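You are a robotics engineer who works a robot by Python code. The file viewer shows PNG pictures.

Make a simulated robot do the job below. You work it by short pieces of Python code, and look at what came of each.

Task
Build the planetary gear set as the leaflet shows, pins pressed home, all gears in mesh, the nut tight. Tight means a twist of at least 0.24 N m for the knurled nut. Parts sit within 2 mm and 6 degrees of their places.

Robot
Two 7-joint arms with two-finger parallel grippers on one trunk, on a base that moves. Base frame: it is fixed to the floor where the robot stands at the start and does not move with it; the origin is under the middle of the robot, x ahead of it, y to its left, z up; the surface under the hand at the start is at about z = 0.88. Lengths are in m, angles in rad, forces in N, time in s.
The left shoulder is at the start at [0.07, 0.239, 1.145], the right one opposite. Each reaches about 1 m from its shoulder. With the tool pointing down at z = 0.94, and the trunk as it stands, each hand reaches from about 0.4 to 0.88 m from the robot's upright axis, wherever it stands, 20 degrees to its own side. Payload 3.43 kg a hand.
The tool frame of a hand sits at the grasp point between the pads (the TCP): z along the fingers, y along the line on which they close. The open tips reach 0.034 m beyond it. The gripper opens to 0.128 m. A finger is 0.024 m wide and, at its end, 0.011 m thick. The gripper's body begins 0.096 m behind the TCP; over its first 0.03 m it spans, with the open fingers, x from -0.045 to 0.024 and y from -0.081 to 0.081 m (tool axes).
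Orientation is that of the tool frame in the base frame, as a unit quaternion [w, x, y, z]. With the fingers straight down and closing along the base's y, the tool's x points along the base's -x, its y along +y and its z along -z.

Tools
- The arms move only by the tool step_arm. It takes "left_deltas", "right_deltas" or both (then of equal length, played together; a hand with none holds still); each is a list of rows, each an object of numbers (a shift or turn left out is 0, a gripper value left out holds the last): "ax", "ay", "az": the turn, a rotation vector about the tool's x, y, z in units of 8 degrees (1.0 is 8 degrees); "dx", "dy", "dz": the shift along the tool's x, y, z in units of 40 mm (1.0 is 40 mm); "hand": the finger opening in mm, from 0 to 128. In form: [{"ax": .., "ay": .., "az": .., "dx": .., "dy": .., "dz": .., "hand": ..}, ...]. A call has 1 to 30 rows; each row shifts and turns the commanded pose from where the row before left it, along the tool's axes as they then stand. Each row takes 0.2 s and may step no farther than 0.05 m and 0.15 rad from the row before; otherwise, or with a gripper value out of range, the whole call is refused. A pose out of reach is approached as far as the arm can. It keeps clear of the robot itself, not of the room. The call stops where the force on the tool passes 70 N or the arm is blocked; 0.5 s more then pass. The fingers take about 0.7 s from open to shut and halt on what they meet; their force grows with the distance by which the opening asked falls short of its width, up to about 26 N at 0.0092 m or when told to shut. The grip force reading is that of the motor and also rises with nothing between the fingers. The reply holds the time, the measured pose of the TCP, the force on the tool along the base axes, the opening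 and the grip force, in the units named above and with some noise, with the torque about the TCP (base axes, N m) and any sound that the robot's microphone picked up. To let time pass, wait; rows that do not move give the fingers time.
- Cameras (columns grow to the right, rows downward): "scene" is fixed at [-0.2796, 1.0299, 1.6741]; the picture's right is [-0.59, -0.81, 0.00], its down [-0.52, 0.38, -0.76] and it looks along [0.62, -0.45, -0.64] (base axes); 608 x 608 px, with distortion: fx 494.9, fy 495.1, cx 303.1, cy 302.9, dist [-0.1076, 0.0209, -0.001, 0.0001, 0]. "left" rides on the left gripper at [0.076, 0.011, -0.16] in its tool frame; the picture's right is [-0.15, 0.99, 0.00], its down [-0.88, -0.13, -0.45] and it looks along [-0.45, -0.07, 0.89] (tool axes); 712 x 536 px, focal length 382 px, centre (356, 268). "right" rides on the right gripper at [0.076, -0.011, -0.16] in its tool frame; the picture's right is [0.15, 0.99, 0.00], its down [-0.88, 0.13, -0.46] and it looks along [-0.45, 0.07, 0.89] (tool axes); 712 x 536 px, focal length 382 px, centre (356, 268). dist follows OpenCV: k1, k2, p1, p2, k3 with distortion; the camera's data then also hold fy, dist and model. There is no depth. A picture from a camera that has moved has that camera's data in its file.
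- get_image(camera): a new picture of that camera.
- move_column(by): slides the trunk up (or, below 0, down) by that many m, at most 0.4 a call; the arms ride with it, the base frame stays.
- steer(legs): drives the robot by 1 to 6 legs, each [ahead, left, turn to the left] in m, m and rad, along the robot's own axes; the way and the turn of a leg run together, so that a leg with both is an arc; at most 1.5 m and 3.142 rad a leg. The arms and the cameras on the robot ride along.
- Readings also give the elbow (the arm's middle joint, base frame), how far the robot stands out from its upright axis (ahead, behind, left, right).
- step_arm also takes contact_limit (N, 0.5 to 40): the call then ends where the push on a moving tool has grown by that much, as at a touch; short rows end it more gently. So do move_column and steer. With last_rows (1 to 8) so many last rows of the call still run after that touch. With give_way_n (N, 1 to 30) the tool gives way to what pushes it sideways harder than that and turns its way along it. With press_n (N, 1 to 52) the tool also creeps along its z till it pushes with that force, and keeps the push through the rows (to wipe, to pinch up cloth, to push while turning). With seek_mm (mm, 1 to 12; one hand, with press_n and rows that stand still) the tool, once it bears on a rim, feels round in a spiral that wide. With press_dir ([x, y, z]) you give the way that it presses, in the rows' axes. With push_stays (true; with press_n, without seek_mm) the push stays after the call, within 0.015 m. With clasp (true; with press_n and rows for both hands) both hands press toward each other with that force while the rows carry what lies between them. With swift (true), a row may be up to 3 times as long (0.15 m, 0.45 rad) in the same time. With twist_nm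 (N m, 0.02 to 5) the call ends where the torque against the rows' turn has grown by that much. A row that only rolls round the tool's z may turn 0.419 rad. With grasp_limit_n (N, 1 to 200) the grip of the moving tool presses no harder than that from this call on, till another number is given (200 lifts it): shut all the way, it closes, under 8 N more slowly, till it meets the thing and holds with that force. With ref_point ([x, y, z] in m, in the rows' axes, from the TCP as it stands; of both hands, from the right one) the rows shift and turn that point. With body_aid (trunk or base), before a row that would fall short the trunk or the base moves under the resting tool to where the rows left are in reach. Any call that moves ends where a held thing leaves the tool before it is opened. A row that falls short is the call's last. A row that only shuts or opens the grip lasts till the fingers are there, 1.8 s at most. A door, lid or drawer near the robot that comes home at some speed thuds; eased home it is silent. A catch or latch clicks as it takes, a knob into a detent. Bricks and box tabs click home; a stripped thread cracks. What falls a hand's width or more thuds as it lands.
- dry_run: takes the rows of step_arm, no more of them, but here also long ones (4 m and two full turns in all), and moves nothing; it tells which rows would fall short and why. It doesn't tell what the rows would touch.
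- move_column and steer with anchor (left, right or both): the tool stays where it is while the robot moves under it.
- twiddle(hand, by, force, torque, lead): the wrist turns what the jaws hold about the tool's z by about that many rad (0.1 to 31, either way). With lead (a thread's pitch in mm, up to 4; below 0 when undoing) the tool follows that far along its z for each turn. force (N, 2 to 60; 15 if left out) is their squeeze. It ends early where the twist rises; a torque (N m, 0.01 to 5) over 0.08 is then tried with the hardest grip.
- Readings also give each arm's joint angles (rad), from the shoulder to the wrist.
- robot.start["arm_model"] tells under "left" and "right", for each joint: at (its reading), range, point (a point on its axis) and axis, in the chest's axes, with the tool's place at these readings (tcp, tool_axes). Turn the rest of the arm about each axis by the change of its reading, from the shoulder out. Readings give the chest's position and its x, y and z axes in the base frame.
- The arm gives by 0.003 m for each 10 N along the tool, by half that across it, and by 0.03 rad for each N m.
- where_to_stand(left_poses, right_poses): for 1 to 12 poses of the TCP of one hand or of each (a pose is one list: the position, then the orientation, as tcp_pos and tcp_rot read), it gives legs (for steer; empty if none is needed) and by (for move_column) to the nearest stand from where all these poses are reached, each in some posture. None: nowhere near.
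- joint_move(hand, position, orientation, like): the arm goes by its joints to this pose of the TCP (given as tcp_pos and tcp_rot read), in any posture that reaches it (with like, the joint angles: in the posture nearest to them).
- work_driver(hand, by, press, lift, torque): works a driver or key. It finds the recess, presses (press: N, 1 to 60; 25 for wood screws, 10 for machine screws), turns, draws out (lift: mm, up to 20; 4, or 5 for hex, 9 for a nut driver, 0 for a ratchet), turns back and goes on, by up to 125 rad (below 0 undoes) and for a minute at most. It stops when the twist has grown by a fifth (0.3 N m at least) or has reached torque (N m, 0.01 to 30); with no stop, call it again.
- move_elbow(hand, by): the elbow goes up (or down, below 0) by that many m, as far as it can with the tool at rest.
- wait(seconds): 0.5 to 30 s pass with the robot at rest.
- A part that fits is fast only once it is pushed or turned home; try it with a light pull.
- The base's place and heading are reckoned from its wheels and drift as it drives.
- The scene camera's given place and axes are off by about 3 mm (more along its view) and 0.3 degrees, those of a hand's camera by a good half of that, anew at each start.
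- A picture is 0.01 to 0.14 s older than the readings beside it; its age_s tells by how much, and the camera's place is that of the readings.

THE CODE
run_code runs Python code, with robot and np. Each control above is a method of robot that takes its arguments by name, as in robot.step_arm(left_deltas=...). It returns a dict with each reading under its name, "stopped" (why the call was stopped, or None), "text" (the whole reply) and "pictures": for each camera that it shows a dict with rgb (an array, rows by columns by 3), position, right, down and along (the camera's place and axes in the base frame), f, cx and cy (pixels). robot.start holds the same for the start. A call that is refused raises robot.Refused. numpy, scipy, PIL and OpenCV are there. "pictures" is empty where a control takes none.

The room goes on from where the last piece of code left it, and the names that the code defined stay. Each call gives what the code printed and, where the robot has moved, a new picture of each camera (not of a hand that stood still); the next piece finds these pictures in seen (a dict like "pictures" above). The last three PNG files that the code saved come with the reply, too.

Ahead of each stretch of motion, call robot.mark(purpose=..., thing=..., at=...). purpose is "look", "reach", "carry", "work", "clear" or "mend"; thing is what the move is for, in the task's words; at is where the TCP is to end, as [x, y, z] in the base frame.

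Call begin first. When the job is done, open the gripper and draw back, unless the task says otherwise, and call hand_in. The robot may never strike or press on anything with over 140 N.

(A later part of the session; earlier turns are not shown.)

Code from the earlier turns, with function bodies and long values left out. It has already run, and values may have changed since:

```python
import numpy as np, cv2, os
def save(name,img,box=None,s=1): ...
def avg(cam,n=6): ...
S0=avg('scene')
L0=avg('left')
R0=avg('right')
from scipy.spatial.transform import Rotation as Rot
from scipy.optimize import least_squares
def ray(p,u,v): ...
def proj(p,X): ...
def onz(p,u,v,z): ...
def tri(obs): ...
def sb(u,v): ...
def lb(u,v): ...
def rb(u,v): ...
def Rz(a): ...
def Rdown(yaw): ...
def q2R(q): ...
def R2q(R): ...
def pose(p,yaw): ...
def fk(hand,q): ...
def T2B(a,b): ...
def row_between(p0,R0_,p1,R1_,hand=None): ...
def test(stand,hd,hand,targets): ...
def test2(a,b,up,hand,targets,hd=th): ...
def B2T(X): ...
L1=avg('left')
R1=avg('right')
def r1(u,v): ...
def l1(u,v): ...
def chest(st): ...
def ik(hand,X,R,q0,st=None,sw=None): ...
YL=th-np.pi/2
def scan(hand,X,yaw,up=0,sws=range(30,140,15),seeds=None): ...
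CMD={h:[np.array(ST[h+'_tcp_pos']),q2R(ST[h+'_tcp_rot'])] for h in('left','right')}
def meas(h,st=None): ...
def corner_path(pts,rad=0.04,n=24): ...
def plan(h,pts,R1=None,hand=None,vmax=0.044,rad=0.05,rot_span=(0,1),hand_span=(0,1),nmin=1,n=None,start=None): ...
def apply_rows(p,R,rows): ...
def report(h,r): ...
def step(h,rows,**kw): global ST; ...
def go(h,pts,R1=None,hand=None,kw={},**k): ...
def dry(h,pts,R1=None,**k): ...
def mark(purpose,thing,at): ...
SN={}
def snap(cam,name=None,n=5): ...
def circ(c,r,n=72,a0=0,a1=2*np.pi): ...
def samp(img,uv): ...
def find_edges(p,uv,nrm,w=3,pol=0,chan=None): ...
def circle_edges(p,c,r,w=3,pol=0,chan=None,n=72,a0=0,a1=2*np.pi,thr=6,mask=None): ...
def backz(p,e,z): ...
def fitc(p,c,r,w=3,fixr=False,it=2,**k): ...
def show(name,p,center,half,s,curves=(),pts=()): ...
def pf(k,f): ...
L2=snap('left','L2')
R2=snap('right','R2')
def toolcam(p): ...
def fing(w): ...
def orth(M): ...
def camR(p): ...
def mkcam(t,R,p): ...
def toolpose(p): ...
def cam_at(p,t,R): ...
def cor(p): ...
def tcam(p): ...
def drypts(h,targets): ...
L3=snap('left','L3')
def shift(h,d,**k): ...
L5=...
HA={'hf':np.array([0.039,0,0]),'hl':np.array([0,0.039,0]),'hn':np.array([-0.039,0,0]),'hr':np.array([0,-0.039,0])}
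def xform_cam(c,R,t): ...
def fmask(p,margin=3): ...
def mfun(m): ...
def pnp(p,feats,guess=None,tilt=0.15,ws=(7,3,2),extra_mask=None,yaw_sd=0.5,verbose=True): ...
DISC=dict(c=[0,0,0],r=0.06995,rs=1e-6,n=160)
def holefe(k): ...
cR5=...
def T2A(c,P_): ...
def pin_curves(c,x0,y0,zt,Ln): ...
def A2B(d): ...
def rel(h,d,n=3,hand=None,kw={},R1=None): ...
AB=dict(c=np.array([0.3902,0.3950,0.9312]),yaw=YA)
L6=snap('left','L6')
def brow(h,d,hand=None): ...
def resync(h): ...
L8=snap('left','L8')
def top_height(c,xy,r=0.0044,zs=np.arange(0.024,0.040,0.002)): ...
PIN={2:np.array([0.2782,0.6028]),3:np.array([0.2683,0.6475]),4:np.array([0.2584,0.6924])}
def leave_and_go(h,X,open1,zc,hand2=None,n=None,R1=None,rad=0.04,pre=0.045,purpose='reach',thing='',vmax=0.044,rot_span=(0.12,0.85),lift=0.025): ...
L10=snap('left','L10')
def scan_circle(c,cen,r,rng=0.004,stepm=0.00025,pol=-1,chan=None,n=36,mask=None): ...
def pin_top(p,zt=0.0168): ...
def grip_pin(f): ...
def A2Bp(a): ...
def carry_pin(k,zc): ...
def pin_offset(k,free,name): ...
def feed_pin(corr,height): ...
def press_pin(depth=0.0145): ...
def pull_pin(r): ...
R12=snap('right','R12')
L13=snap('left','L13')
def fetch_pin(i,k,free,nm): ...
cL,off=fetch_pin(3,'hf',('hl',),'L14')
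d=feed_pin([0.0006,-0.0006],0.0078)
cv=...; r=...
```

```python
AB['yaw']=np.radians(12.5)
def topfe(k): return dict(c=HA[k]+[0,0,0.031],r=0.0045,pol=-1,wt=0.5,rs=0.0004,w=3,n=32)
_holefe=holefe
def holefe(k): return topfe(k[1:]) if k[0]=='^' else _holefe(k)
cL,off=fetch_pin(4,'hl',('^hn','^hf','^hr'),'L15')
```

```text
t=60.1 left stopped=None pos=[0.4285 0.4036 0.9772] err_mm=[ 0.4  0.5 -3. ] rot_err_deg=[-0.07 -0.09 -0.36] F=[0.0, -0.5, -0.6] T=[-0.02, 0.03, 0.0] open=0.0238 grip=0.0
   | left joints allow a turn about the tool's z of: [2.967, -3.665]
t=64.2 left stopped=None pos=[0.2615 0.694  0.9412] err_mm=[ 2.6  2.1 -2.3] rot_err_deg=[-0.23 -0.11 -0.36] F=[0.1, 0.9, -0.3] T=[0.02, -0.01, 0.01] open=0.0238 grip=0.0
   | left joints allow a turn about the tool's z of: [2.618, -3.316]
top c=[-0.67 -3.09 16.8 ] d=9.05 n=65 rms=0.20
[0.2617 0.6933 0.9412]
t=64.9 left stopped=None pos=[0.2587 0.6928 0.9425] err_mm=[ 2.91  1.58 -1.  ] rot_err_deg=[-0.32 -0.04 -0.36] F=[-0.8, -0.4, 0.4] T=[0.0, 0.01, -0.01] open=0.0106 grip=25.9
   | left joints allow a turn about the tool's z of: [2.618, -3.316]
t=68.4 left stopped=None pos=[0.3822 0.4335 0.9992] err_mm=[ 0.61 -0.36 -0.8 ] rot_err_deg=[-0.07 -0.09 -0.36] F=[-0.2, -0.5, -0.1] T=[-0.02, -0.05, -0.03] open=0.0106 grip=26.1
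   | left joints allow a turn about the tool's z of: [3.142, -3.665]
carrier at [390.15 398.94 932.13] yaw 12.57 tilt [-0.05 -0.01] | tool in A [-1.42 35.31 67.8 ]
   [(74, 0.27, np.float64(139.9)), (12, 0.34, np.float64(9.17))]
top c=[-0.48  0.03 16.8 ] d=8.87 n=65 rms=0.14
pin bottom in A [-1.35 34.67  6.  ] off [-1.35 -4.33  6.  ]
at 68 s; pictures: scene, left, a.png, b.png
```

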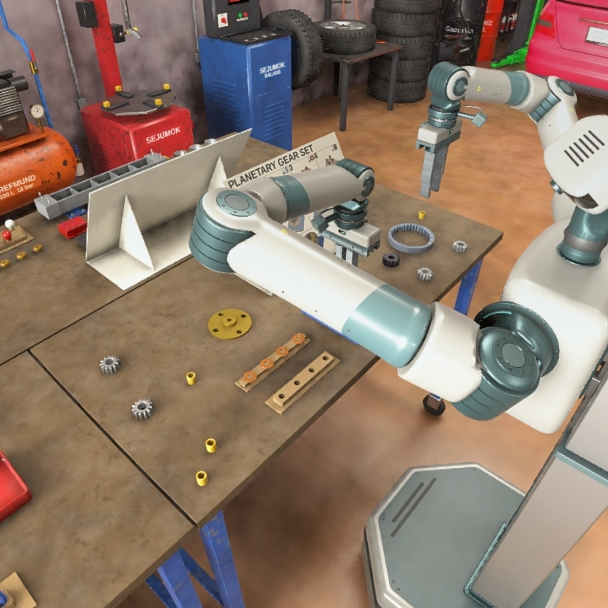

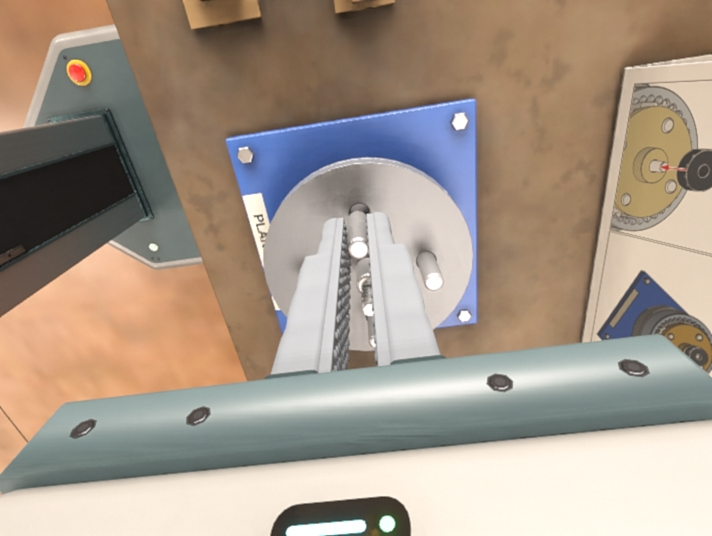

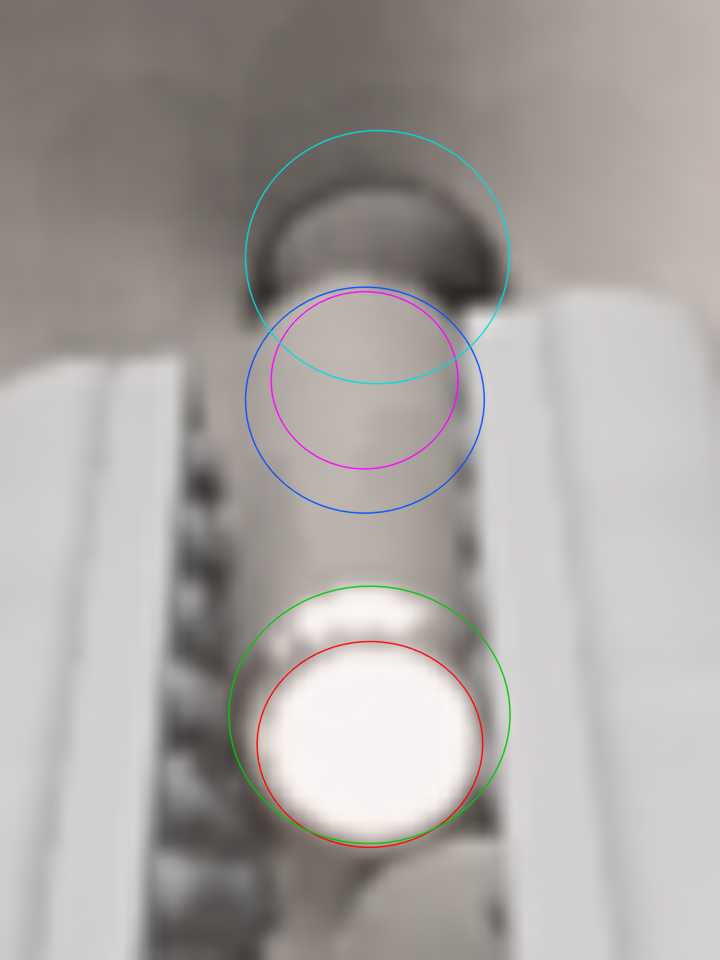

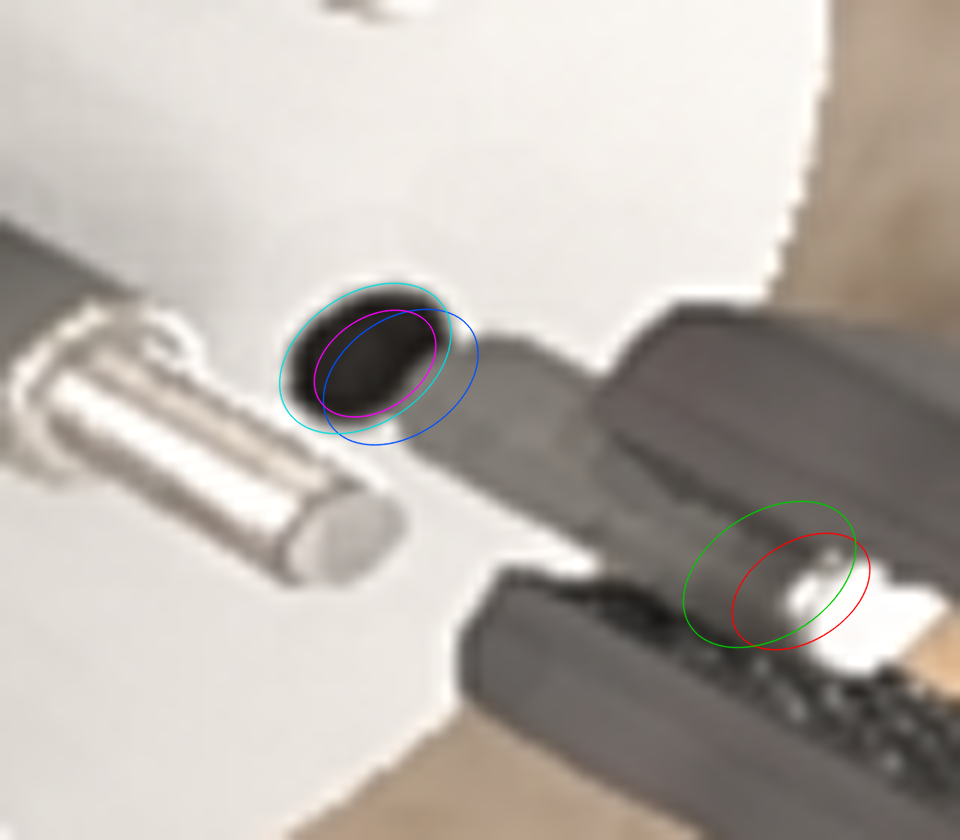

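```python
G=dict(rd=0.070,td=0.016,hp=0.085,zp=-0.0445,tp=0.005,R=0.039,zpin=0.031,rpin=0.0045,ox=0.,oy=0.,zs=0.048,rs=0.0045)
def model_pts(G,campos,parts):
    """list of (name, points Nx3, outward normals Nx3 (horizontal), channel, weight)"""
    out=[]
    a=np.linspace(0,2*np.pi,120,endpoint=False); n=np.stack([np.cos(a),np.sin(a),0*a],1)
    if 'disc' in parts:
        P_=n*G['rd']; facing=((campos-P_)*n).sum(1)>0; P_[:,2]=np.where(facing,-G['td'],0); out.append(('disc',P_,n))
    if 'plate' in parts:
        Ps=[];Ns=[]
        for k in range(4):
            nn=Rz(k*np.pi/2)@[1,0,0]; tt=Rz(k*np.pi/2)@[0,1,0]
            P_=nn*G['hp']+np.linspace(-0.078,0.078,30)[:,None]*tt+[G['ox'],G['oy'],0]
            P_[:,2]=G['zp']-(G['tp'] if (campos-P_[15])@nn>0 else 0); Ps.append(P_); Ns.append(np.tile(nn,(30,1)))
        out.append(('plate',np.vstack(Ps),np.vstack(Ns)))
    for k in HA:
        if k in parts: out.append((k,HA[k]/0.039*G['R']+[0,0,G['zpin']]+n[::5]*G['rpin'],n[::5]))
    if 'stud' in parts: out.append(('stud',np.array([0,0,G['zs']])+n[::5]*G['rs'],n[::5]))
    return out
def img_normals(c,P_,N_):
    uv=proj(c,P_); T=np.cross([0,0,1.],N_); tg=proj(c,P_+T*1e-4)-uv
    nr=np.stack([tg[:,1],-tg[:,0]],1); nr/=np.linalg.norm(nr,axis=1)[:,None]
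    nr*=np.sign((nr*(proj(c,P_+N_*1e-4)-uv)).sum(1))[:,None]; return uv,nr
def blue(rgb): return rgb[...,2]-rgb[...,0]
def match(c,G,parts,w,mk):
    obs={}
    H,W=c['rgb'].shape[:2]
    for nm,P_,N_ in model_pts(G,c['position'],parts):
        uv,nr=img_normals(c,P_,N_)
        ok=(uv[:,0]>6)&(uv[:,0]<W-7)&(uv[:,1]>6)&(uv[:,1]<H-7)
        if nm=='disc': e,m=find_edges(c,uv,nr,w,chan=[-1,0,1]); ok&=(m>8)&(blue(samp(c['rgb'],e+nr*3))>35)
        elif nm=='plate': e,m=find_edges(c,uv,nr,w,chan=[1,0,-1]); ok&=(m>10)&(blue(samp(c['rgb'],e-nr*3))>30)&(blue(samp(c['rgb'],e+nr*3))<-22)
        else: e,m=find_edges(c,uv,nr,min(w,2.5),pol=-1); ok&=m>6
        ok&=mk(e); obs[nm]=(ok,e,nr)
    return obs
def resid(c,G,parts,obs,campos):
    out={}
    for nm,P_,N_ in model_pts(G,campos,parts):
        ok,e,nr=obs[nm]; out[nm]=((proj(c,P_[ok])-e[ok])*nr[ok]).sum(1) if ok.any() else np.zeros(0)
    return out
def rob(o,s): return np.sign(o)*np.sqrt(np.log1p((o/s)**2))
def camA(c0,g,x): return xform_cam(c0,Rot.from_rotvec([x[3],x[4],0]).as_matrix()@Rz(g['yaw']+x[5]),g['c']+x[:3])
def reg(p,parts=('disc','plate'),g=None,ws=(6,3,2),tilt=0.15,verbose=True,extra_mask=None):
    c0=cor(p); g=g or AB; m=fmask(p)
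    if extra_mask is not None: m=m|extra_mask
    mk=mfun(m); x=np.zeros(6)
    for w in ws:
        c=camA(c0,g,x); obs=match(c,G,parts if w<4 else [q for q in parts if q in('disc','plate')],w,mk); pos=c['position']; pp=list(obs)
        def f(x):
            rr=resid(camA(c0,g,x),G,pp,obs,pos)
            return np.r_[np.concatenate([rob(o,0.4 if w<4 else 1.2)*0.5 for o in rr.values()]),x[:3]/0.003,x[3:5]/np.radians(tilt),x[5]/np.radians(0.5)]
        x=least_squares(f,x,x_scale=1e-3).x
    c=camA(c0,g,x); c['x']=x; c['obs']=obs; c['A']=dict(c=g['c']+x[:3],yaw=g['yaw']+x[5]); c['parts']=pp
    if verbose:
        rr=resid(c,G,pp,obs,pos)
        print('carrier',np.round(c['A']['c']*1e3,2),'yaw',round(np.degrees(c['A']['yaw']),2),'tilt',np.round(np.degrees(x[3:5]),2),'| tool in A',np.round(c['t']*1e3,2),{k:(len(o),round(float(np.median(o)),2),round(float(np.median(np.abs(o))),2)) for k,o in rr.items() if len(o)})
    return c
for nm,p in (('R1',R1),):
    p['hand']='right'; p['tcp']=meas('right',dict(right_tcp_pos=[0.2661,0.4124,1.1813],right_tcp_rot=[-0.001,-0.108,0.994,-0.001])); p['cmd']=p['tcp']; p['open']=0.128
R15=snap('right','R15'); R15['open']=0.036; R12['open']=0.036
V=[(L5,['stud']),(L6,['stud']),(L8,['stud']),(SN['L11'],['hr','stud']),(L13,['hr','hn','stud']),(SN['L14'],['hn','stud']),(SN['L15'],['hf']),(R1,['stud']),(R2,['stud']),(R15,['hr','hn','hf','stud'])]
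for p,ex in V: c=reg(p,ws=(8,5,3))
c=reg(SN['L15'],ws=(8,5,3))
sq=lambda h,z:np.array([[h,h,z],[-h,h,z],[-h,-h,z],[h,-h,z]])
show('a.png',c,(350,220),(140,135),4,[circ([0,0,0],0.07),circ([0,0,-G['td']],0.07),sq(G['hp'],G['zp']),sq(G['hp'],G['zp']-G['tp'])],[o[1][o[0]] for o in c['obs'].values()])
```

```text
carrier [390.11 394.72 931.39] yaw 12.53 tilt [-0.03 -0.01] | tool in A [ -2.38 -38.36  72.77] {'disc': (73, 0.02, 0.13), 'plate': (38, -0.02, 0.06)}
carrier [389.79 395.21 931.27] yaw 12.51 tilt [-0.02 -0.01] | tool in A [  0.26 -37.51  63.7 ] {'disc': (74, 0.1, 0.13), 'plate': (38, -0.02, 0.03)}
carrier [390.68 394.77 930.43] yaw 12.5 tilt [-0.03 -0.04] | tool in A [  0.22 -37.65  34.76] {'disc': (58, 0.08, 0.13), 'plate': (35, -0.1, 0.11)}
carrier [390.93 395.43 930.86] yaw 12.67 tilt [-0.03 -0.01] | tool in A [-39.77   1.53  70.02] {'disc': (57, -0.02, 0.15), 'plate': (24, 0.01, 0.04)}
carrier [390.84 394.89 930.86] yaw 12.53 tilt [-0.03 -0.04] | tool in A [-39.12   1.79  44.97] {'disc': (53, -0.01, 0.14), 'plate': (23, 0.01, 0.1)}
carrier [390.13 394.62 931.25] yaw 12.49 tilt [-0.02 -0.05] | tool in A [38.2  -0.27 68.38] {'disc': (58, 0.03, 0.14), 'plate': (37, -0.1, 0.1)}
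carrier [390.3  395.95 930.86] yaw 12.51 tilt [ 0.02 -0.05] | tool in A [-0.9  38.34 69.03] {'disc': (62, 0.03, 0.12), 'plate': (36, -0.07, 0.08)}
carrier [392.22 394.32 932.16] yaw 12.38 tilt [-0.01 -0.03] | tool in A [-119.43   44.61  249.4 ] {'disc': (94, -0.02, 0.14), 'plate': (24, -0.03, 0.11)}
carrier [391.   395.2  931.53] yaw 12.42 tilt [ 0.   -0.01] | tool in A [ -21.6  -268.64  198.33] {'disc': (61, 0.06, 0.14), 'plate': (30, -0.12, 0.12)}
carrier [391.39 395.44 931.44] yaw 12.39 tilt [0.   0.01] | tool in A [ -21.65 -269.41  198.08] {'disc': (62, 0.06, 0.12), 'plate': (31, -0.1, 0.1)}
carrier [390.3  395.95 930.86] yaw 12.51 tilt [ 0.02 -0.05] | tool in A [-0.9  38.34 69.03] {'disc': (62, 0.03, 0.12), 'plate': (36, -0.07, 0.08)}
at 68 s; pictures: a.png
```

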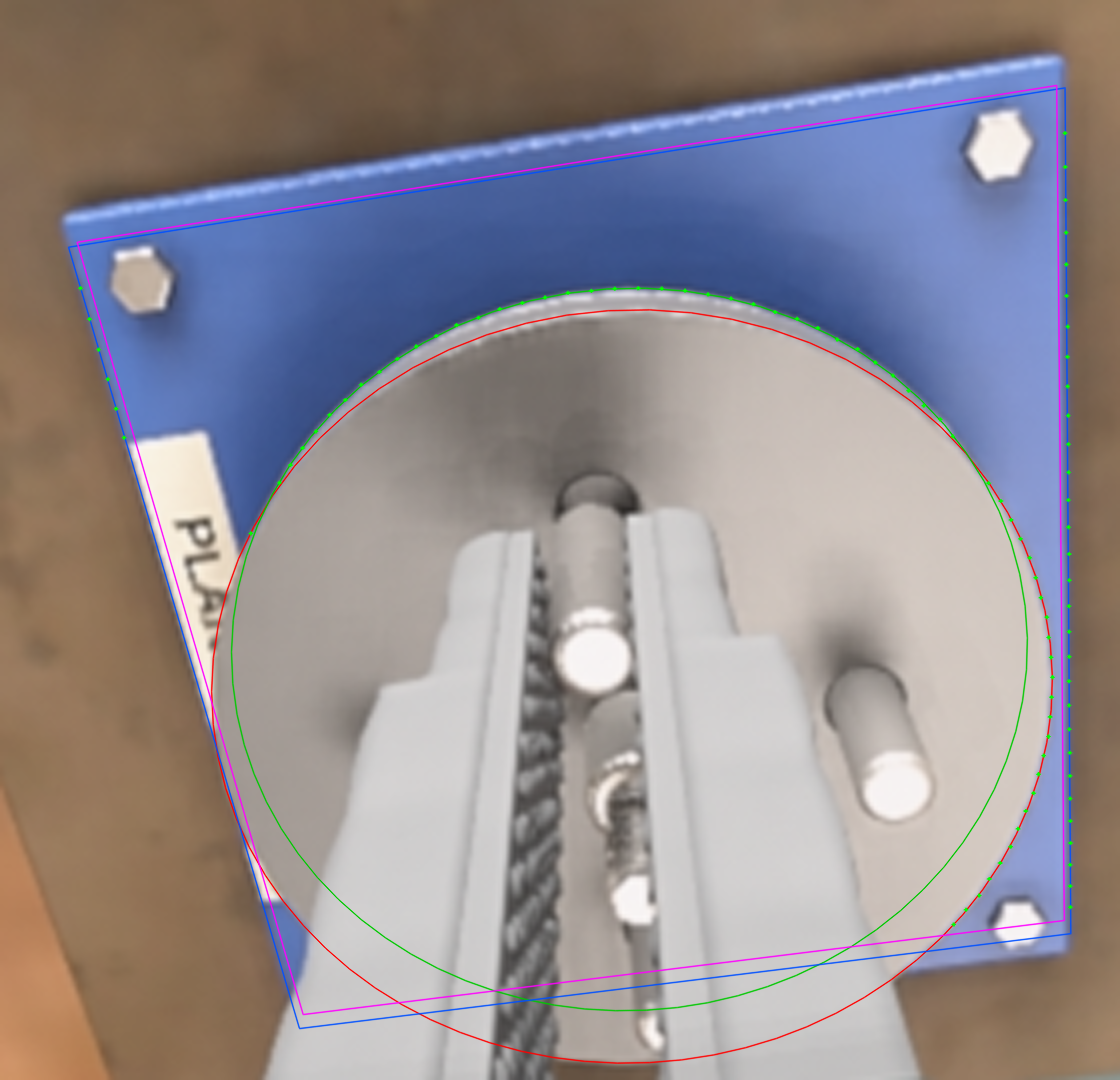

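```python
G['hq']=0.090
def model_pts(G,campos,parts):
    out=[]
    a=np.linspace(0,2*np.pi,120,endpoint=False); n=np.stack([np.cos(a),np.sin(a),0*a],1)
    if 'disc' in parts:
        P_=n*G['rd']; facing=((campos-n*0.07)*n).sum(1)>0; P_[:,2]=np.where(facing,-G['td'],0); out.append(('disc',P_,n))
    if 'plate' in parts:
        Ps=[];Ns=[]
        for k in range(4):
            nn=Rz(k*np.pi/2)@[1,0,0]; tt=Rz(k*np.pi/2)@[0,1,0]
            P_=nn*(G['hq'] if k%2 else G['hp'])+np.linspace(-0.078,0.078,30)[:,None]*tt+[G['ox'],G['oy'],0]
            P_[:,2]=G['zp']-(G['tp'] if (campos-nn*0.088)@nn>0 else 0); Ps.append(P_); Ns.append(np.tile(nn,(30,1)))
        out.append(('plate',np.vstack(Ps),np.vstack(Ns)))
    for k in HA:
        if k in parts: out.append((k,HA[k]/0.039*G['R']+[0,0,G['zpin']]+n[::5]*G['rpin'],n[::5]))
    if 'stud' in parts: out.append(('stud',np.array([0,0,G['zs']])+n[::5]*G['rs'],n[::5]))
    return out
def bundle(V,keys,its=2):
    cs=[reg(p,ws=(8,5,3),verbose=False) for p,ex in V]; xs=np.array([c['x'] for c in cs]); c0=[cor(p) for p,ex in V]; mks=[mfun(fmask(p)) for p,ex in V]
    G0=dict(G)
    for it in range(its):
        cs=[camA(c0[i],AB,xs[i]) for i in range(len(V))]; pp=[['disc','plate']+ex for p,ex in V]
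        obs=[match(c,G,pp[i],3 if it==0 else 2,mks[i]) for i,c in enumerate(cs)]
        def f(z,split=False):
            g=dict(G); g.update(zip(keys,z[:len(keys)])); X=z[len(keys):].reshape(-1,6); out=[]; sp=[]
            for i in range(len(V)):
                rr=resid(camA(c0[i],AB,X[i]),g,pp[i],obs[i],cs[i]['position']); sp.append(rr)
                out+= [rob(o,0.4)*0.5 for o in rr.values()]+[X[i,:3]/0.003,X[i,3:5]/np.radians(0.3),X[i,5:]/np.radians(0.5)]
            if split: return sp
            return np.r_[np.concatenate(out),[(g[k]-G0[k])/0.003 for k in keys]]
        z=least_squares(f,np.r_[[G[k] for k in keys],xs.ravel()],x_scale=1e-3,max_nfev=15).x
        G.update(zip(keys,z[:len(keys)])); xs=z[len(keys):].reshape(-1,6)
    print({k:round(float(v)*1e3,2) for k,v in G.items()})
    for i,rr in enumerate(f(z,True)): print(V[i][0]['hand'],np.round((AB['c']+xs[i,:3])*1e3,2),np.round(np.degrees(xs[i,3:]),2),{k:(len(o),round(float(np.median(np.abs(o))),2)) for k,o in rr.items() if len(o)})
V=[(L5,[]),(L6,[]),(L8,[]),(SN['L11'],['hr','stud']),(L13,['hr','hn','stud']),(SN['L14'],['hn','stud']),(SN['L15'],['hf']),(R1,[]),(R2,[]),(R15,['hr','hn','hf'])]
bundle(V,['td','hp','hq','zp','tp','R','zpin','rpin','ox','oy','zs','rs'])
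c=reg(SN['L15'],('disc','plate','hf')); f=pin_top(SN['L15'])
cR5=reg(R15,('disc','plate','hr','hn','hf'))
print(T2A(c,[f['c'][0],f['c'][1],0.0618])[0])
cv=pin_curves(c,f['c'][0],f['c'][1],0.0168,0.045)
show('a.png',c,(358,228),(30,40),12,cv+[circ(HA['hl'],0.0068)])
show('b.png',cR5,HA['hl']+[0,0,0.015],(40,35),12,cv+[circ(HA['hl'],0.0068)])
```

```text
{'rd': 70.0, 'td': 15.28, 'hp': 85.19, 'zp': -44.93, 'tp': 5.22, 'R': 38.94, 'zpin': 30.39, 'rpin': 5.01, 'ox': 0.07, 'oy': -0.07, 'zs': 50.82, 'rs': 4.07, 'hq': 90.39}
left [390.12 394.74 931.31] [-0.09  0.07  0.01] {'disc': (73, 0.13), 'plate': (47, 0.0)}
left [389.82 395.23 931.19] [-0.07  0.08 -0.02] {'disc': (73, 0.13), 'plate': (47, 0.02)}
left [390.69 394.78 930.37] [-0.07  0.03 -0.01] {'disc': (59, 0.13), 'plate': (45, 0.11)}
left [390.93 395.47 930.97] [-0.14  0.07  0.06] {'disc': (57, 0.13), 'plate': (62, 0.12), 'hr': (8, 0.09), 'stud': (21, 0.13)}
left [390.77 394.92 930.9 ] [-0.09 -0.04 -0.05] {'disc': (53, 0.14), 'plate': (60, 0.11), 'hn': (3, 0.2), 'hr': (8, 0.21), 'stud': (24, 0.14)}
left [390.15 394.6  931.1 ] [-0.05  0.1  -0.01] {'disc': (58, 0.14), 'plate': (72, 0.11), 'hn': (19, 0.4), 'stud': (17, 0.19)}
left [390.19 396.05 930.83] [-0.03 -0.07 -0.01] {'disc': (62, 0.11), 'plate': (68, 0.1), 'hf': (8, 0.26)}
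right [392.23 394.3  931.78] [-0.1  -0.21 -0.14] {'disc': (95, 0.13), 'plate': (69, 0.12)}
right [390.96 395.   931.11] [-0.07 -0.14 -0.05] {'disc': (60, 0.12), 'plate': (61, 0.05)}
right [391.13 395.44 930.62] [ 0.02 -0.35 -0.12] {'disc': (61, 0.16), 'plate': (62, 0.12), 'hf': (21, 0.43), 'hn': (19, 0.31), 'hr': (20, 0.37)}
carrier [390.21 396.05 930.84] yaw 12.49 tilt [-0.01 -0.05] | tool in A [-0.85 38.18 69.08] {'disc': (62, -0.0, 0.12), 'plate': (68, -0.0, 0.12), 'hf': (8, 0.25, 0.25)}
carrier [391.2  395.45 930.63] yaw 12.43 tilt [ 0.01 -0.19] | tool in A [ -20.99 -269.57  198.8 ] {'disc': (61, 0.01, 0.12), 'plate': (62, -0.07, 0.11), 'hf': (23, -0.36, 0.53), 'hn': (20, 0.16, 0.53), 'hr': (23, -0.25, 0.51)}
[-0.0008  0.0375  0.0073]
at 68 s; pictures: a.png, b.png
```

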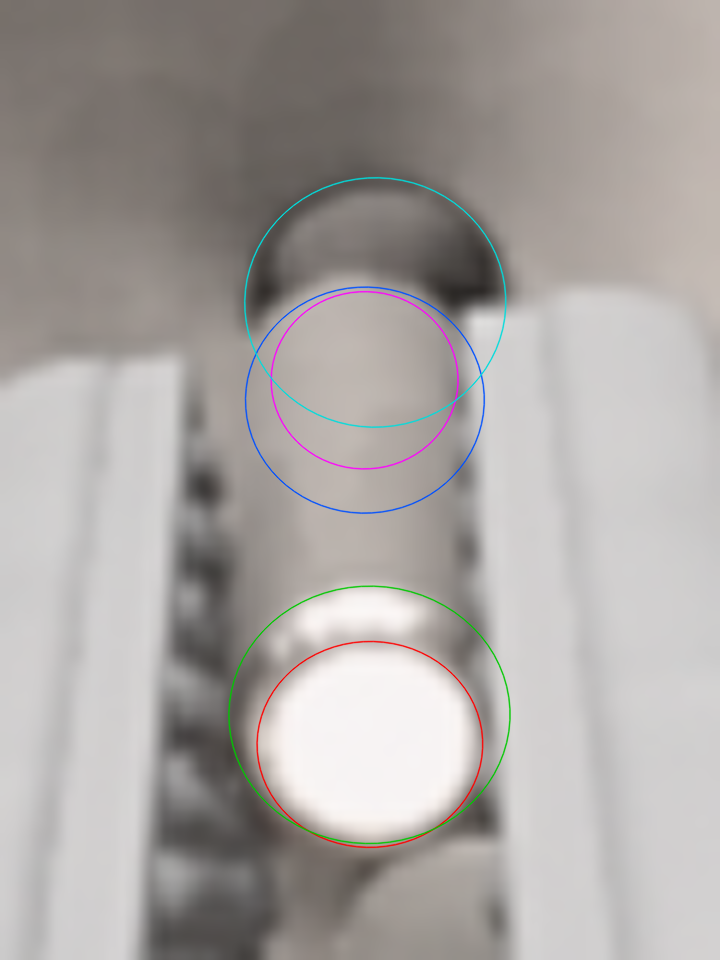

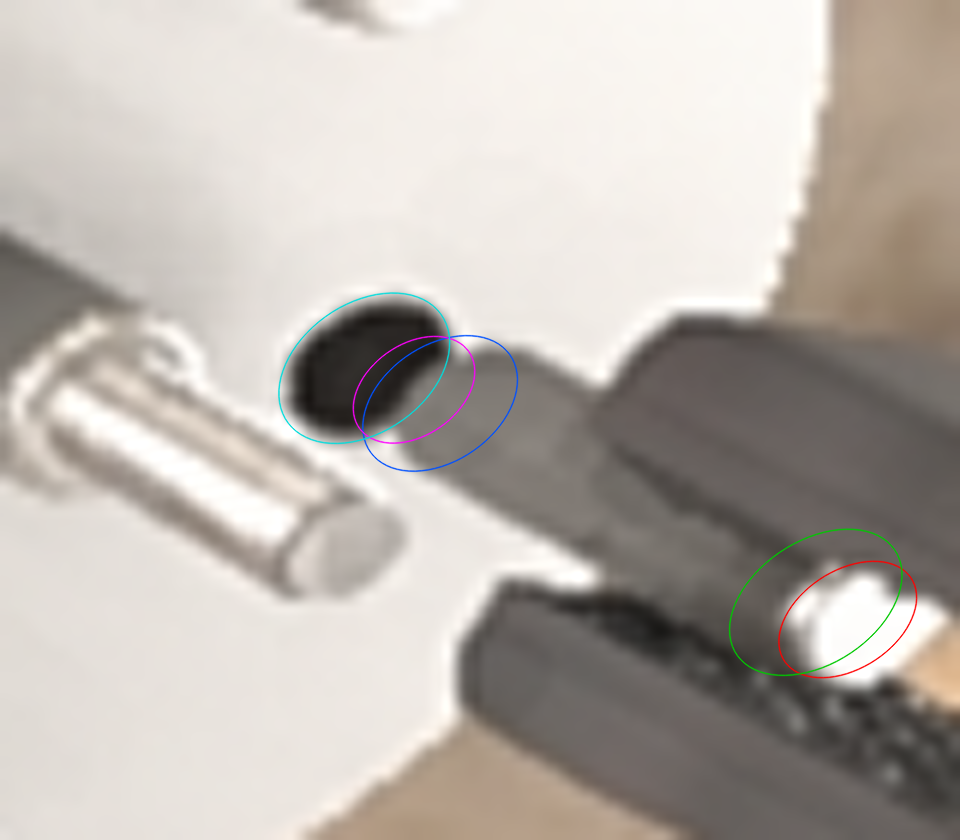

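```python
AB['c']=np.array([0.3903,0.3952,0.9310])
d=feed_pin([0.0009,0.0001],0.0103)
if d>0.005:
    r=press_pin()
    if 'snap' in r['text']: r=pull_pin(r)
    R_=snap('right'); cR5['rgb']=R_['rgb']
    cv=[circ(HA[k]+[0,0,z],r_) for k in HA for z,r_ in((0.031,0.0045),(0.028,0.006))]
    show('b.png',cR5,[0,0,0.02],(65,65),8,cv)
for nm in('L2','L3','L10','L14g','L15g'):
    c=cor(SN[nm]); 
    for k,xy in {'w1':(0.3703,0.569),'w2':(0.36,0.620),'w3':(0.3497,0.667),'w4':(0.339,0.716)}.items():
        uv=proj(c,[xy[0],xy[1],0.895])[0]
        if 20<uv[1]<320:
            cc=scan_circle(c,[xy[0],xy[1],0.895],0.0063,rng=0.005,stepm=0.0007,pol=1); f=fitc(c,cc,0.0063,w=2); f2=fitc(c,f['c'],0.0139,w=2); pf(nm+k,f); pf('      ',f2)
```

```text
t=70.9 left stopped=stopped in row 10 (left hand): the force on the tool changed by as much as was asked; the commanded pose now lies on the row's line, as far along as the tool got pos=[0.3823 0.4332 0.9828] err_mm=[-0.14 -0.95  9.1 ] rot_err_deg=[-0.25  0.05 -0.2 ] F=[-0.5, -0.2, -3.1] T=[-0.03, 0.03, 0.04] open=0.0106 grip=26.1
   | left joints allow a turn about the tool's z of: [2.967, -3.491]
   | stopped in row 10 (left hand): the force on the tool changed by as much as was asked; the commanded pose now lies on the row's line, as far along as the tool got
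sank 6.09999999999997 mm into the hole
t=72.3 left stopped=None pos=[0.3828 0.4333 0.9746] err_mm=[0.5 0.1 6.3] rot_err_deg=[-0.38 -0.29 -0.36] F=[0.2, 0.1, 16.3] T=[0.0, -0.02, 0.02] open=0.0107 grip=26.1
   | left joints allow a turn about the tool's z of: [2.967, -3.491]
   | heard: snap
t=73.4 left stopped=None pos=[0.383  0.4333 0.9746] err_mm=[ 0.7   0.1  -2.69] rot_err_deg=[-0.3  -0.2  -0.36] F=[1.3, -1.2, -7.1] T=[-0.09, -0.02, 0.01] open=0.0106 grip=26.2
   | left joints allow a turn about the tool's z of: [2.967, -3.491]
L2w1 c=[370.28 567.88 895.  ] d=12.57 n=69 rms=0.14
       c=[370.15 567.92 895.  ] d=27.76 n=72 rms=0.16
L2w2 c=[359.89 619.33 895.  ] d=12.54 n=72 rms=0.16
       c=[359.87 619.47 895.  ] d=27.98 n=61 rms=0.22
L2w3 c=[349.64 666.04 895.  ] d=12.37 n=72 rms=0.17
       c=[349.72 665.97 895.  ] d=27.78 n=56 rms=0.23
L3w1 c=[370.86 569.6  895.  ] d=12.66 n=72 rms=0.08
       c=[370.8  569.58 895.  ] d=27.63 n=69 rms=0.15
L3w2 c=[360.35 621.   895.  ] d=12.57 n=72 rms=0.11
       c=[360.34 621.08 895.  ] d=27.86 n=69 rms=0.14
L10w1 c=[370.64 569.07 895.  ] d=12.54 n=72 rms=0.09
       c=[370.64 569.08 895.  ] d=27.60 n=72 rms=0.15
L10w2 c=[360.13 620.32 895.  ] d=12.61 n=72 rms=0.09
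       c=[360.14 620.39 895.  ] d=27.60 n=69 rms=0.11
L10w3 c=[349.77 666.82 895.  ] d=12.53 n=72 rms=0.12
       c=[349.76 666.91 895.  ] d=27.78 n=67 rms=0.13
L14gw2 c=[360.5  620.56 895.  ] d=12.65 n=72 rms=0.10
       c=[360.48 620.53 895.  ] d=27.67 n=71 rms=0.11
L14gw3 c=[350.17 667.18 895.  ] d=12.68 n=72 rms=0.11
       c=[350.19 667.22 895.  ] d=27.70 n=69 rms=0.14
L14gw4 c=[339.75 715.44 895.  ] d=12.51 n=72 rms=0.11
       c=[339.76 715.52 895.  ] d=27.92 n=69 rms=0.12
L15gw3 c=[350.37 667.77 895.  ] d=12.65 n=72 rms=0.09
       c=[350.41 667.74 895.  ] d=27.61 n=72 rms=0.11
L15gw4 c=[339.98 715.87 895.  ] d=12.65 n=72 rms=0.13
       c=[339.99 715.98 895.  ] d=27.67 n=70 rms=0.13
at 73 s; pictures: scene, left, b.png
```

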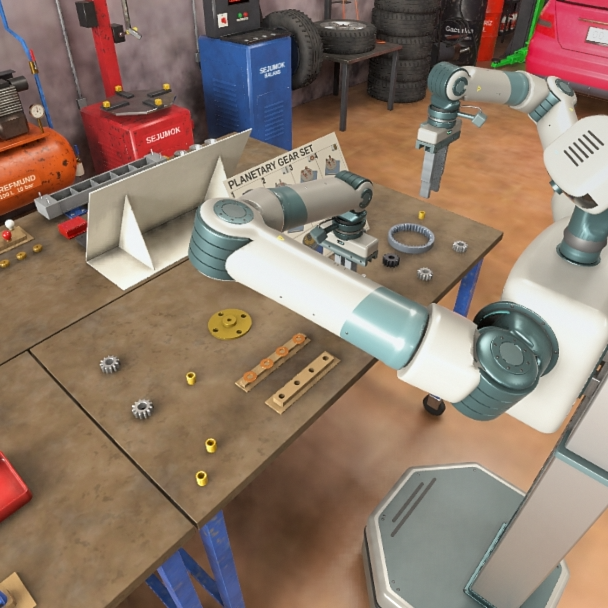

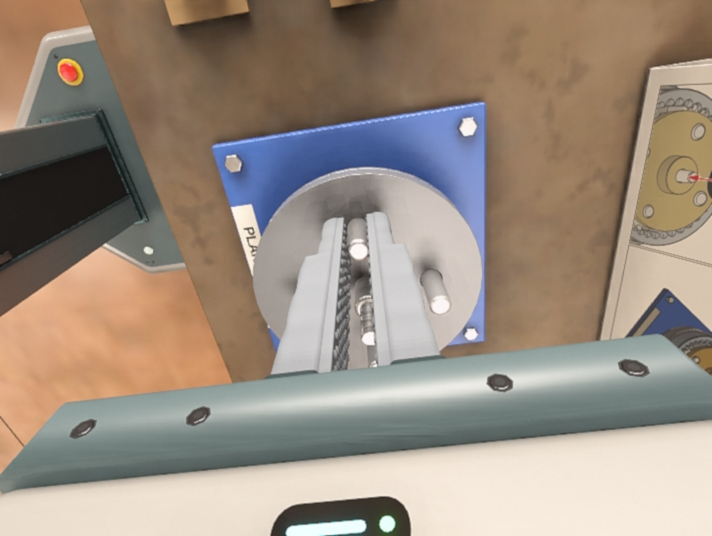

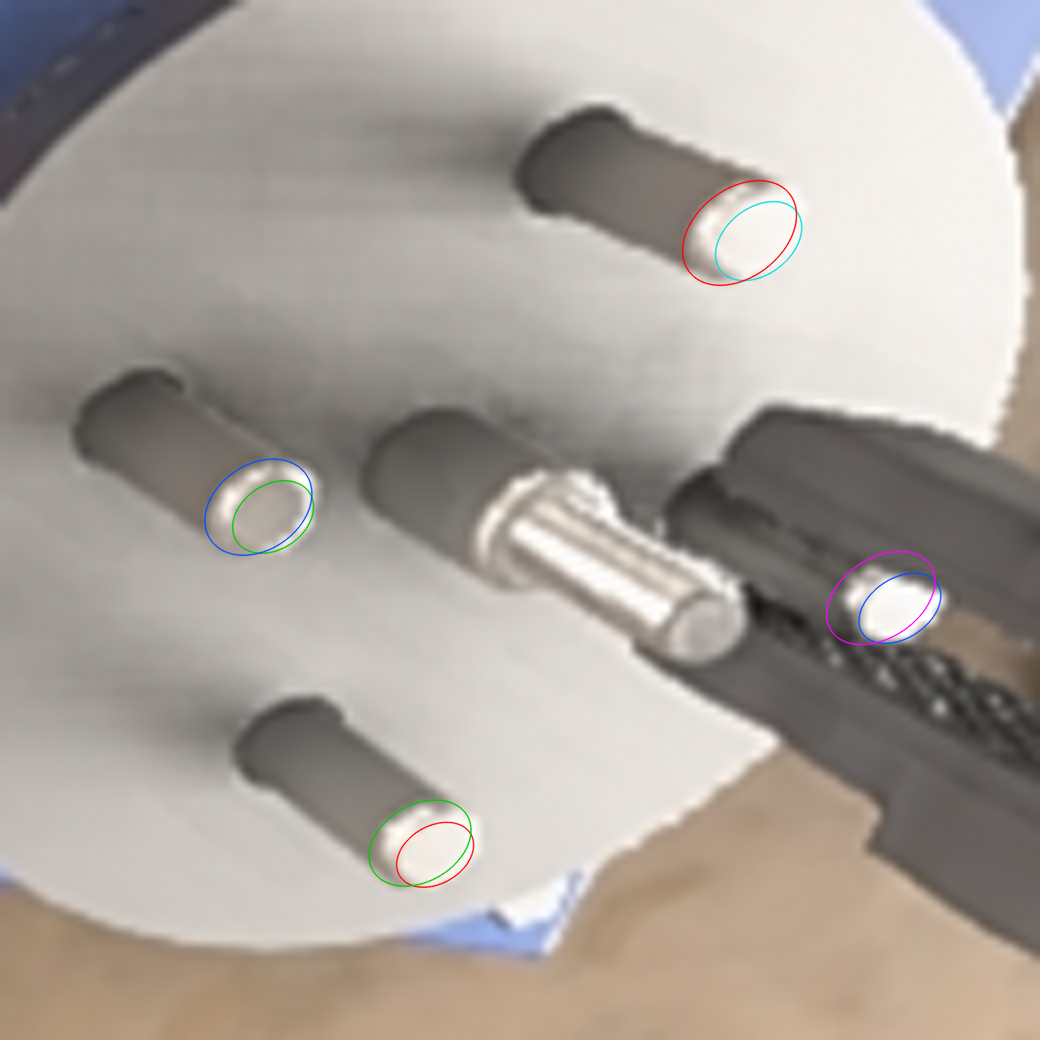

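```python
tc=tcam(L3)
for u,v in [(718,612),(800,602),(825,620),(838,680),(868,757),(932,756),(965,820),(985,900),(1020,980),(1062,1098)]:
    o,d=ray(tc,236+(u+.5)/5-.5,90+(v+.5)/5-.5); X=o+d*(0.012-o[0])/d[0]; print(np.round([X[1]*1e3-12.35,X[2]*1e3],1),end=' ')
print()
L0['hand']='left'; L0['tcp']=meas('left',robot.start); L0['cmd']=L0['tcp']; L0['open']=0.128
L1['hand']='left'; L1['tcp']=meas('left',dict(left_tcp_pos=[0.2646,0.8787,1.2478],left_tcp_rot=[-0.001,-0.107,0.994,-0.001])); L1['cmd']=L1['tcp']; L1['open']=0.128
R0['hand']='right'; R0['tcp']=meas('right',robot.start); R0['cmd']=R0['tcp']; R0['open']=0.128
L2['open']=0.128
cL0=reg(L0,ws=(8,5,3,2),tilt=0.3); cR1=reg(R1,ws=(8,5,3,2),tilt=0.3); cL2=reg(L2,ws=(8,5,3,2)); cR0=reg(R0,ws=(8,5,3,2),tilt=0.3); cR2=reg(R2,tilt=0.3)
def B2A(X): return Rz(-AB['yaw'])@(np.array(X)-AB['c'])
w1=B2A([0.3706,0.569,0.894]); ob=[]
for c in(cL0,cR1,cL2):
    cc=scan_circle(c,w1,0.0139,rng=0.004,stepm=0.001,pol=-1,chan=[1,0,-1] if c is not cL2 else None); f=fitc(c,cc,0.0139,w=2); pf('w1',f); ob.append((c,*proj(c,f['c'])[0]))
print(tri(ob))
show('a.png',L10,(505,270),(50,60),10); show('b.png',cR1,w1,(40,30),14); show('c.png',S0,(272,362),(45,35),12)
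```

```text
[ 0.7 33.3] [ 9.3 32.8] [11.3 26.2] [10.7  9.3] [11.2 -9.3] [ 16.4 -10.9] [ 17.  -23.9] [ 16.2 -37.3] [ 16.4 -48.9] [ 16.1 -63.1] 
carrier [391.37 396.88 931.73] yaw 13.08 tilt [-0.11 -0.15] | tool in A [ 91.22  85.65 316.08] {'disc': (88, -0.0, 0.12), 'plate': (85, -0.0, 0.12)}
carrier [392.24 394.3  931.77] yaw 12.36 tilt [-0.1  -0.22] | tool in A [-118.77   44.04  250.21] {'disc': (95, -0.12, 0.13), 'plate': (69, 0.01, 0.11)}
carrier [389.03 394.65 931.32] yaw 12.39 tilt [0.02 0.03] | tool in A [-61.4  180.79 117.74] {'disc': (45, 0.12, 0.13), 'plate': (35, -0.11, 0.11)}
carrier [392.37 397.08 930.75] yaw 12.93 tilt [ 0.01 -0.05] | tool in A [-110.73 -335.36  250.23] {'disc': (57, -0.0, 0.13), 'plate': (42, -0.0, 0.13)}
carrier [390.95 395.03 931.05] yaw 12.45 tilt [-0.07 -0.15] | tool in A [ -21.22 -268.85  198.35] {'disc': (60, 0.0, 0.13), 'plate': (61, 0.0, 0.11)}
w1 c=[ 18.81 172.92 -37.  ] d=28.03 n=46 rms=0.22
w1 c=[ 18.89 172.72 -37.  ] d=27.53 n=42 rms=0.21
w1 c=[ 18.88 173.1  -37.  ] d=27.78 n=72 rms=0.17
(array([ 0.0189,  0.1729, -0.0373]), [array([0. , 0.1]), array([ 0.1, -0.1]), array([-0. ,  0.1])])
at 73 s; pictures: a.png, b.png, c.png
```

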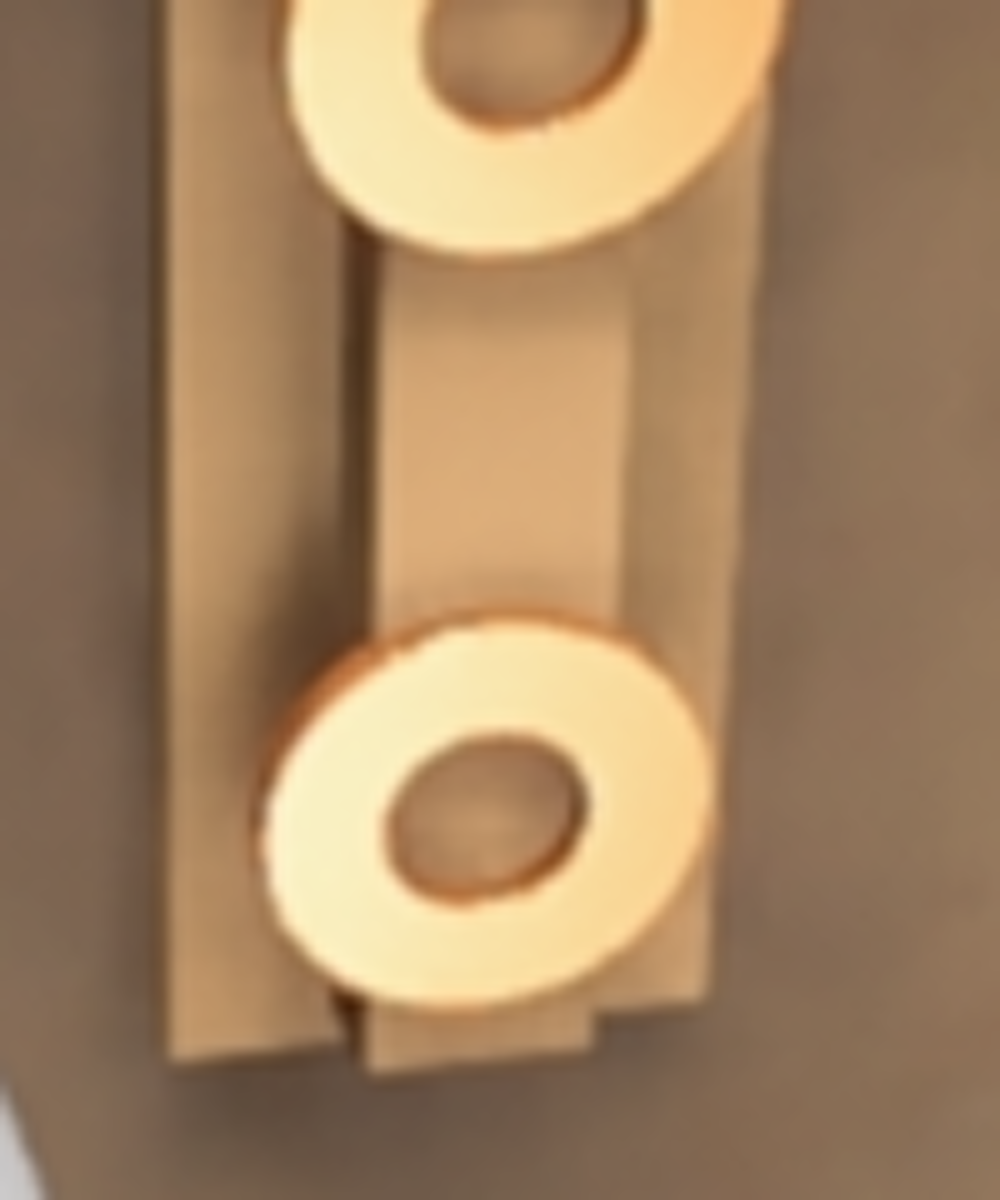

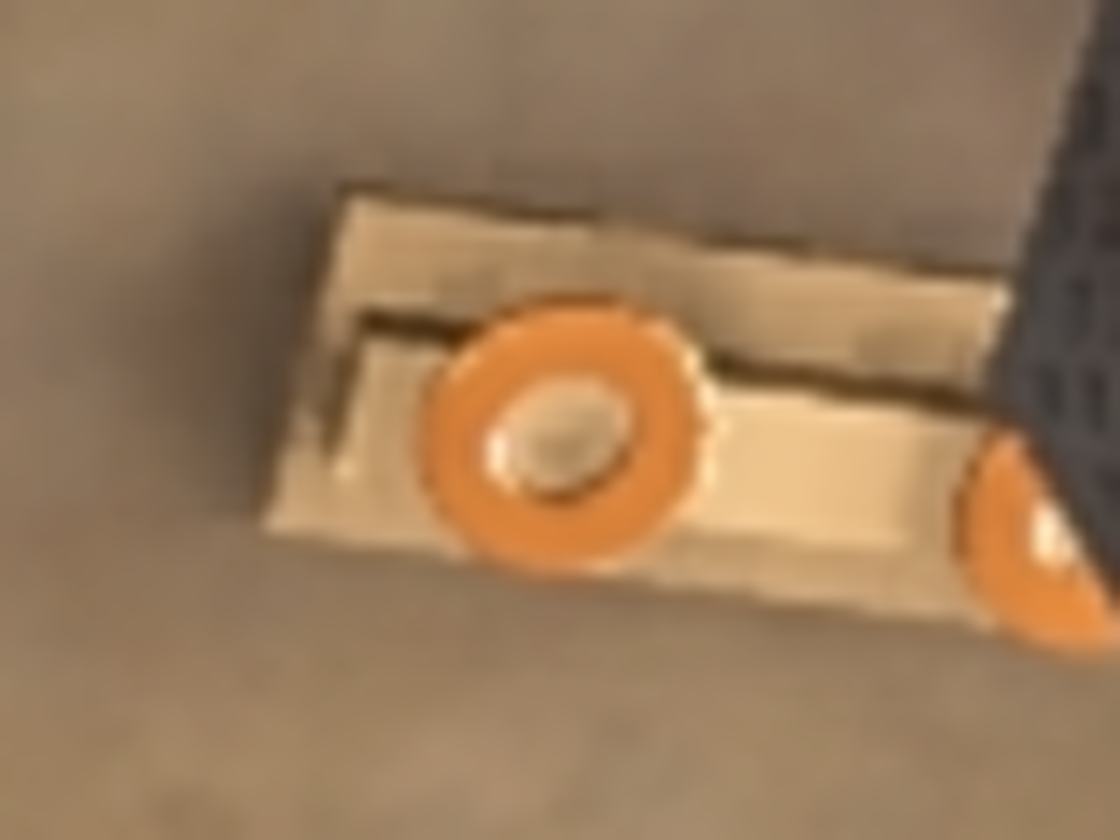

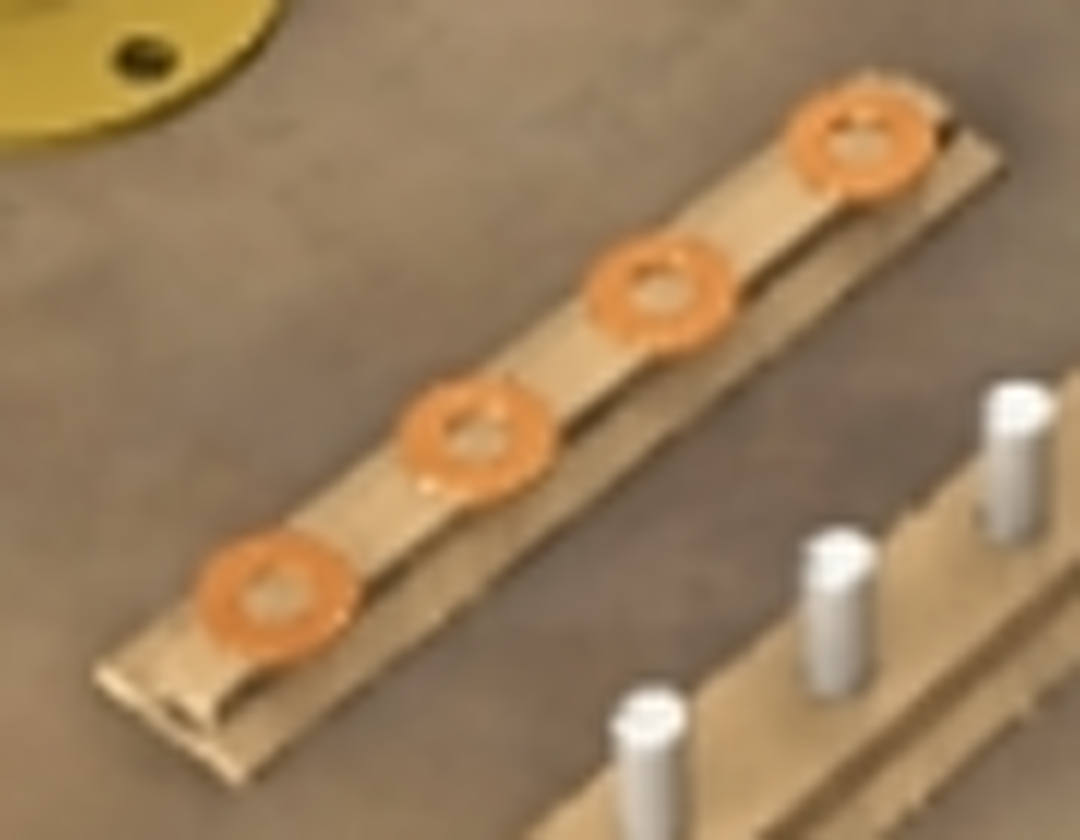

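```python
CMD['left'][1]=Rot.from_rotvec(np.radians([-0.15,-0.15,-0.33])).as_matrix()@CMD['left'][1]
YL=AB['yaw']-np.pi/2
def free_pose(h):
    """after a release or a grip in free air the commanded pose equals the measured one"""
    CMD[h][0]=meas(h)[0].copy()
def release(h,o,thing):
    mark('clear',thing,meas(h)[0]); r=step(h,[dict(hand=o)]); free_pose(h); return r
def transit(h,X,zc,R1=None,hand=None,n=None,pre=0.04,rad=0.04,purpose='reach',thing='',zend=None,rot_span=(0.15,0.85),hand_span=(0.25,0.7),vmax=0.044,via=[]):
    p=CMD[h][0].copy(); X=np.array(X,float); mark(purpose,thing,X)
    pts=[[p[0],p[1],zc]]+list(via)+[[X[0],X[1],zend if zend else X[2]+pre],X]
    return go(h,pts,R1=R1,hand=hand,n=n,rad=rad,rot_span=rot_span,hand_span=hand_span,vmax=vmax)
WASH={1:[0.3706,0.5688],2:[0.3601,0.6202],3:[0.3500,0.6670],4:[0.3398,0.7155]}
def washer_in_tool(p,zt,rng=0.004):
    tc=tcam(p); cc=scan_circle(tc,[0,0,zt],0.0063,rng=rng,stepm=0.0005,pol=1,chan=[1,0.3,-1]); f=fitc(tc,cc,0.0063,w=2,it=1)
    return f
release('left',24,'pin')
transit('left',WASH[1]+[0.9217],1.025,R1=Rdown(YL),hand=38,n=12,thing='washer',zend=0.985)
p=snap('left','Lw1g'); c=cor(p); zt=c['t'][2]-0.8937; print(c['t'],zt)
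f=washer_in_tool(p,zt); pf('washer',f); f2=fitc(tcam(p),f['c'],0.0139,w=2); pf('outer',f2)
show('a.png',tcam(p),(358,235),(70,60),8,[circ(f['c'],f['r']),circ(f2['c'],f2['r'])])
```

```text
t=75.2 left stopped=None pos=[0.3803 0.4337 0.9762] err_mm=[-2.7  0.4 -0.4] rot_err_deg=[-0.15 -0.05 -0.03] F=[-0.8, 0.2, -0.9] T=[0.0, 0.04, -0.02] open=0.0236 grip=0.0
   | left joints allow a turn about the tool's z of: [2.967, -3.491]
t=78.5 left stopped=None pos=[0.3721 0.5679 0.9223] err_mm=[ 1.5 -0.9  0.6] rot_err_deg=[-0.22 -0.27 -0.07] F=[-0.1, 0.6, 0.0] T=[0.02, -0.02, 0.02] open=0.0377 grip=0.1
   | left joints allow a turn about the tool's z of: [2.793, -3.142]
[0.3722 0.5678 0.922 ] 0.028349343092779367
washer c=[ 0.38 -0.61 28.35] d=12.72 n=72 rms=0.11
outer c=[ 0.38 -0.59 28.35] d=27.97 n=72 rms=0.11
at 79 s; pictures: scene, left, a.png
```

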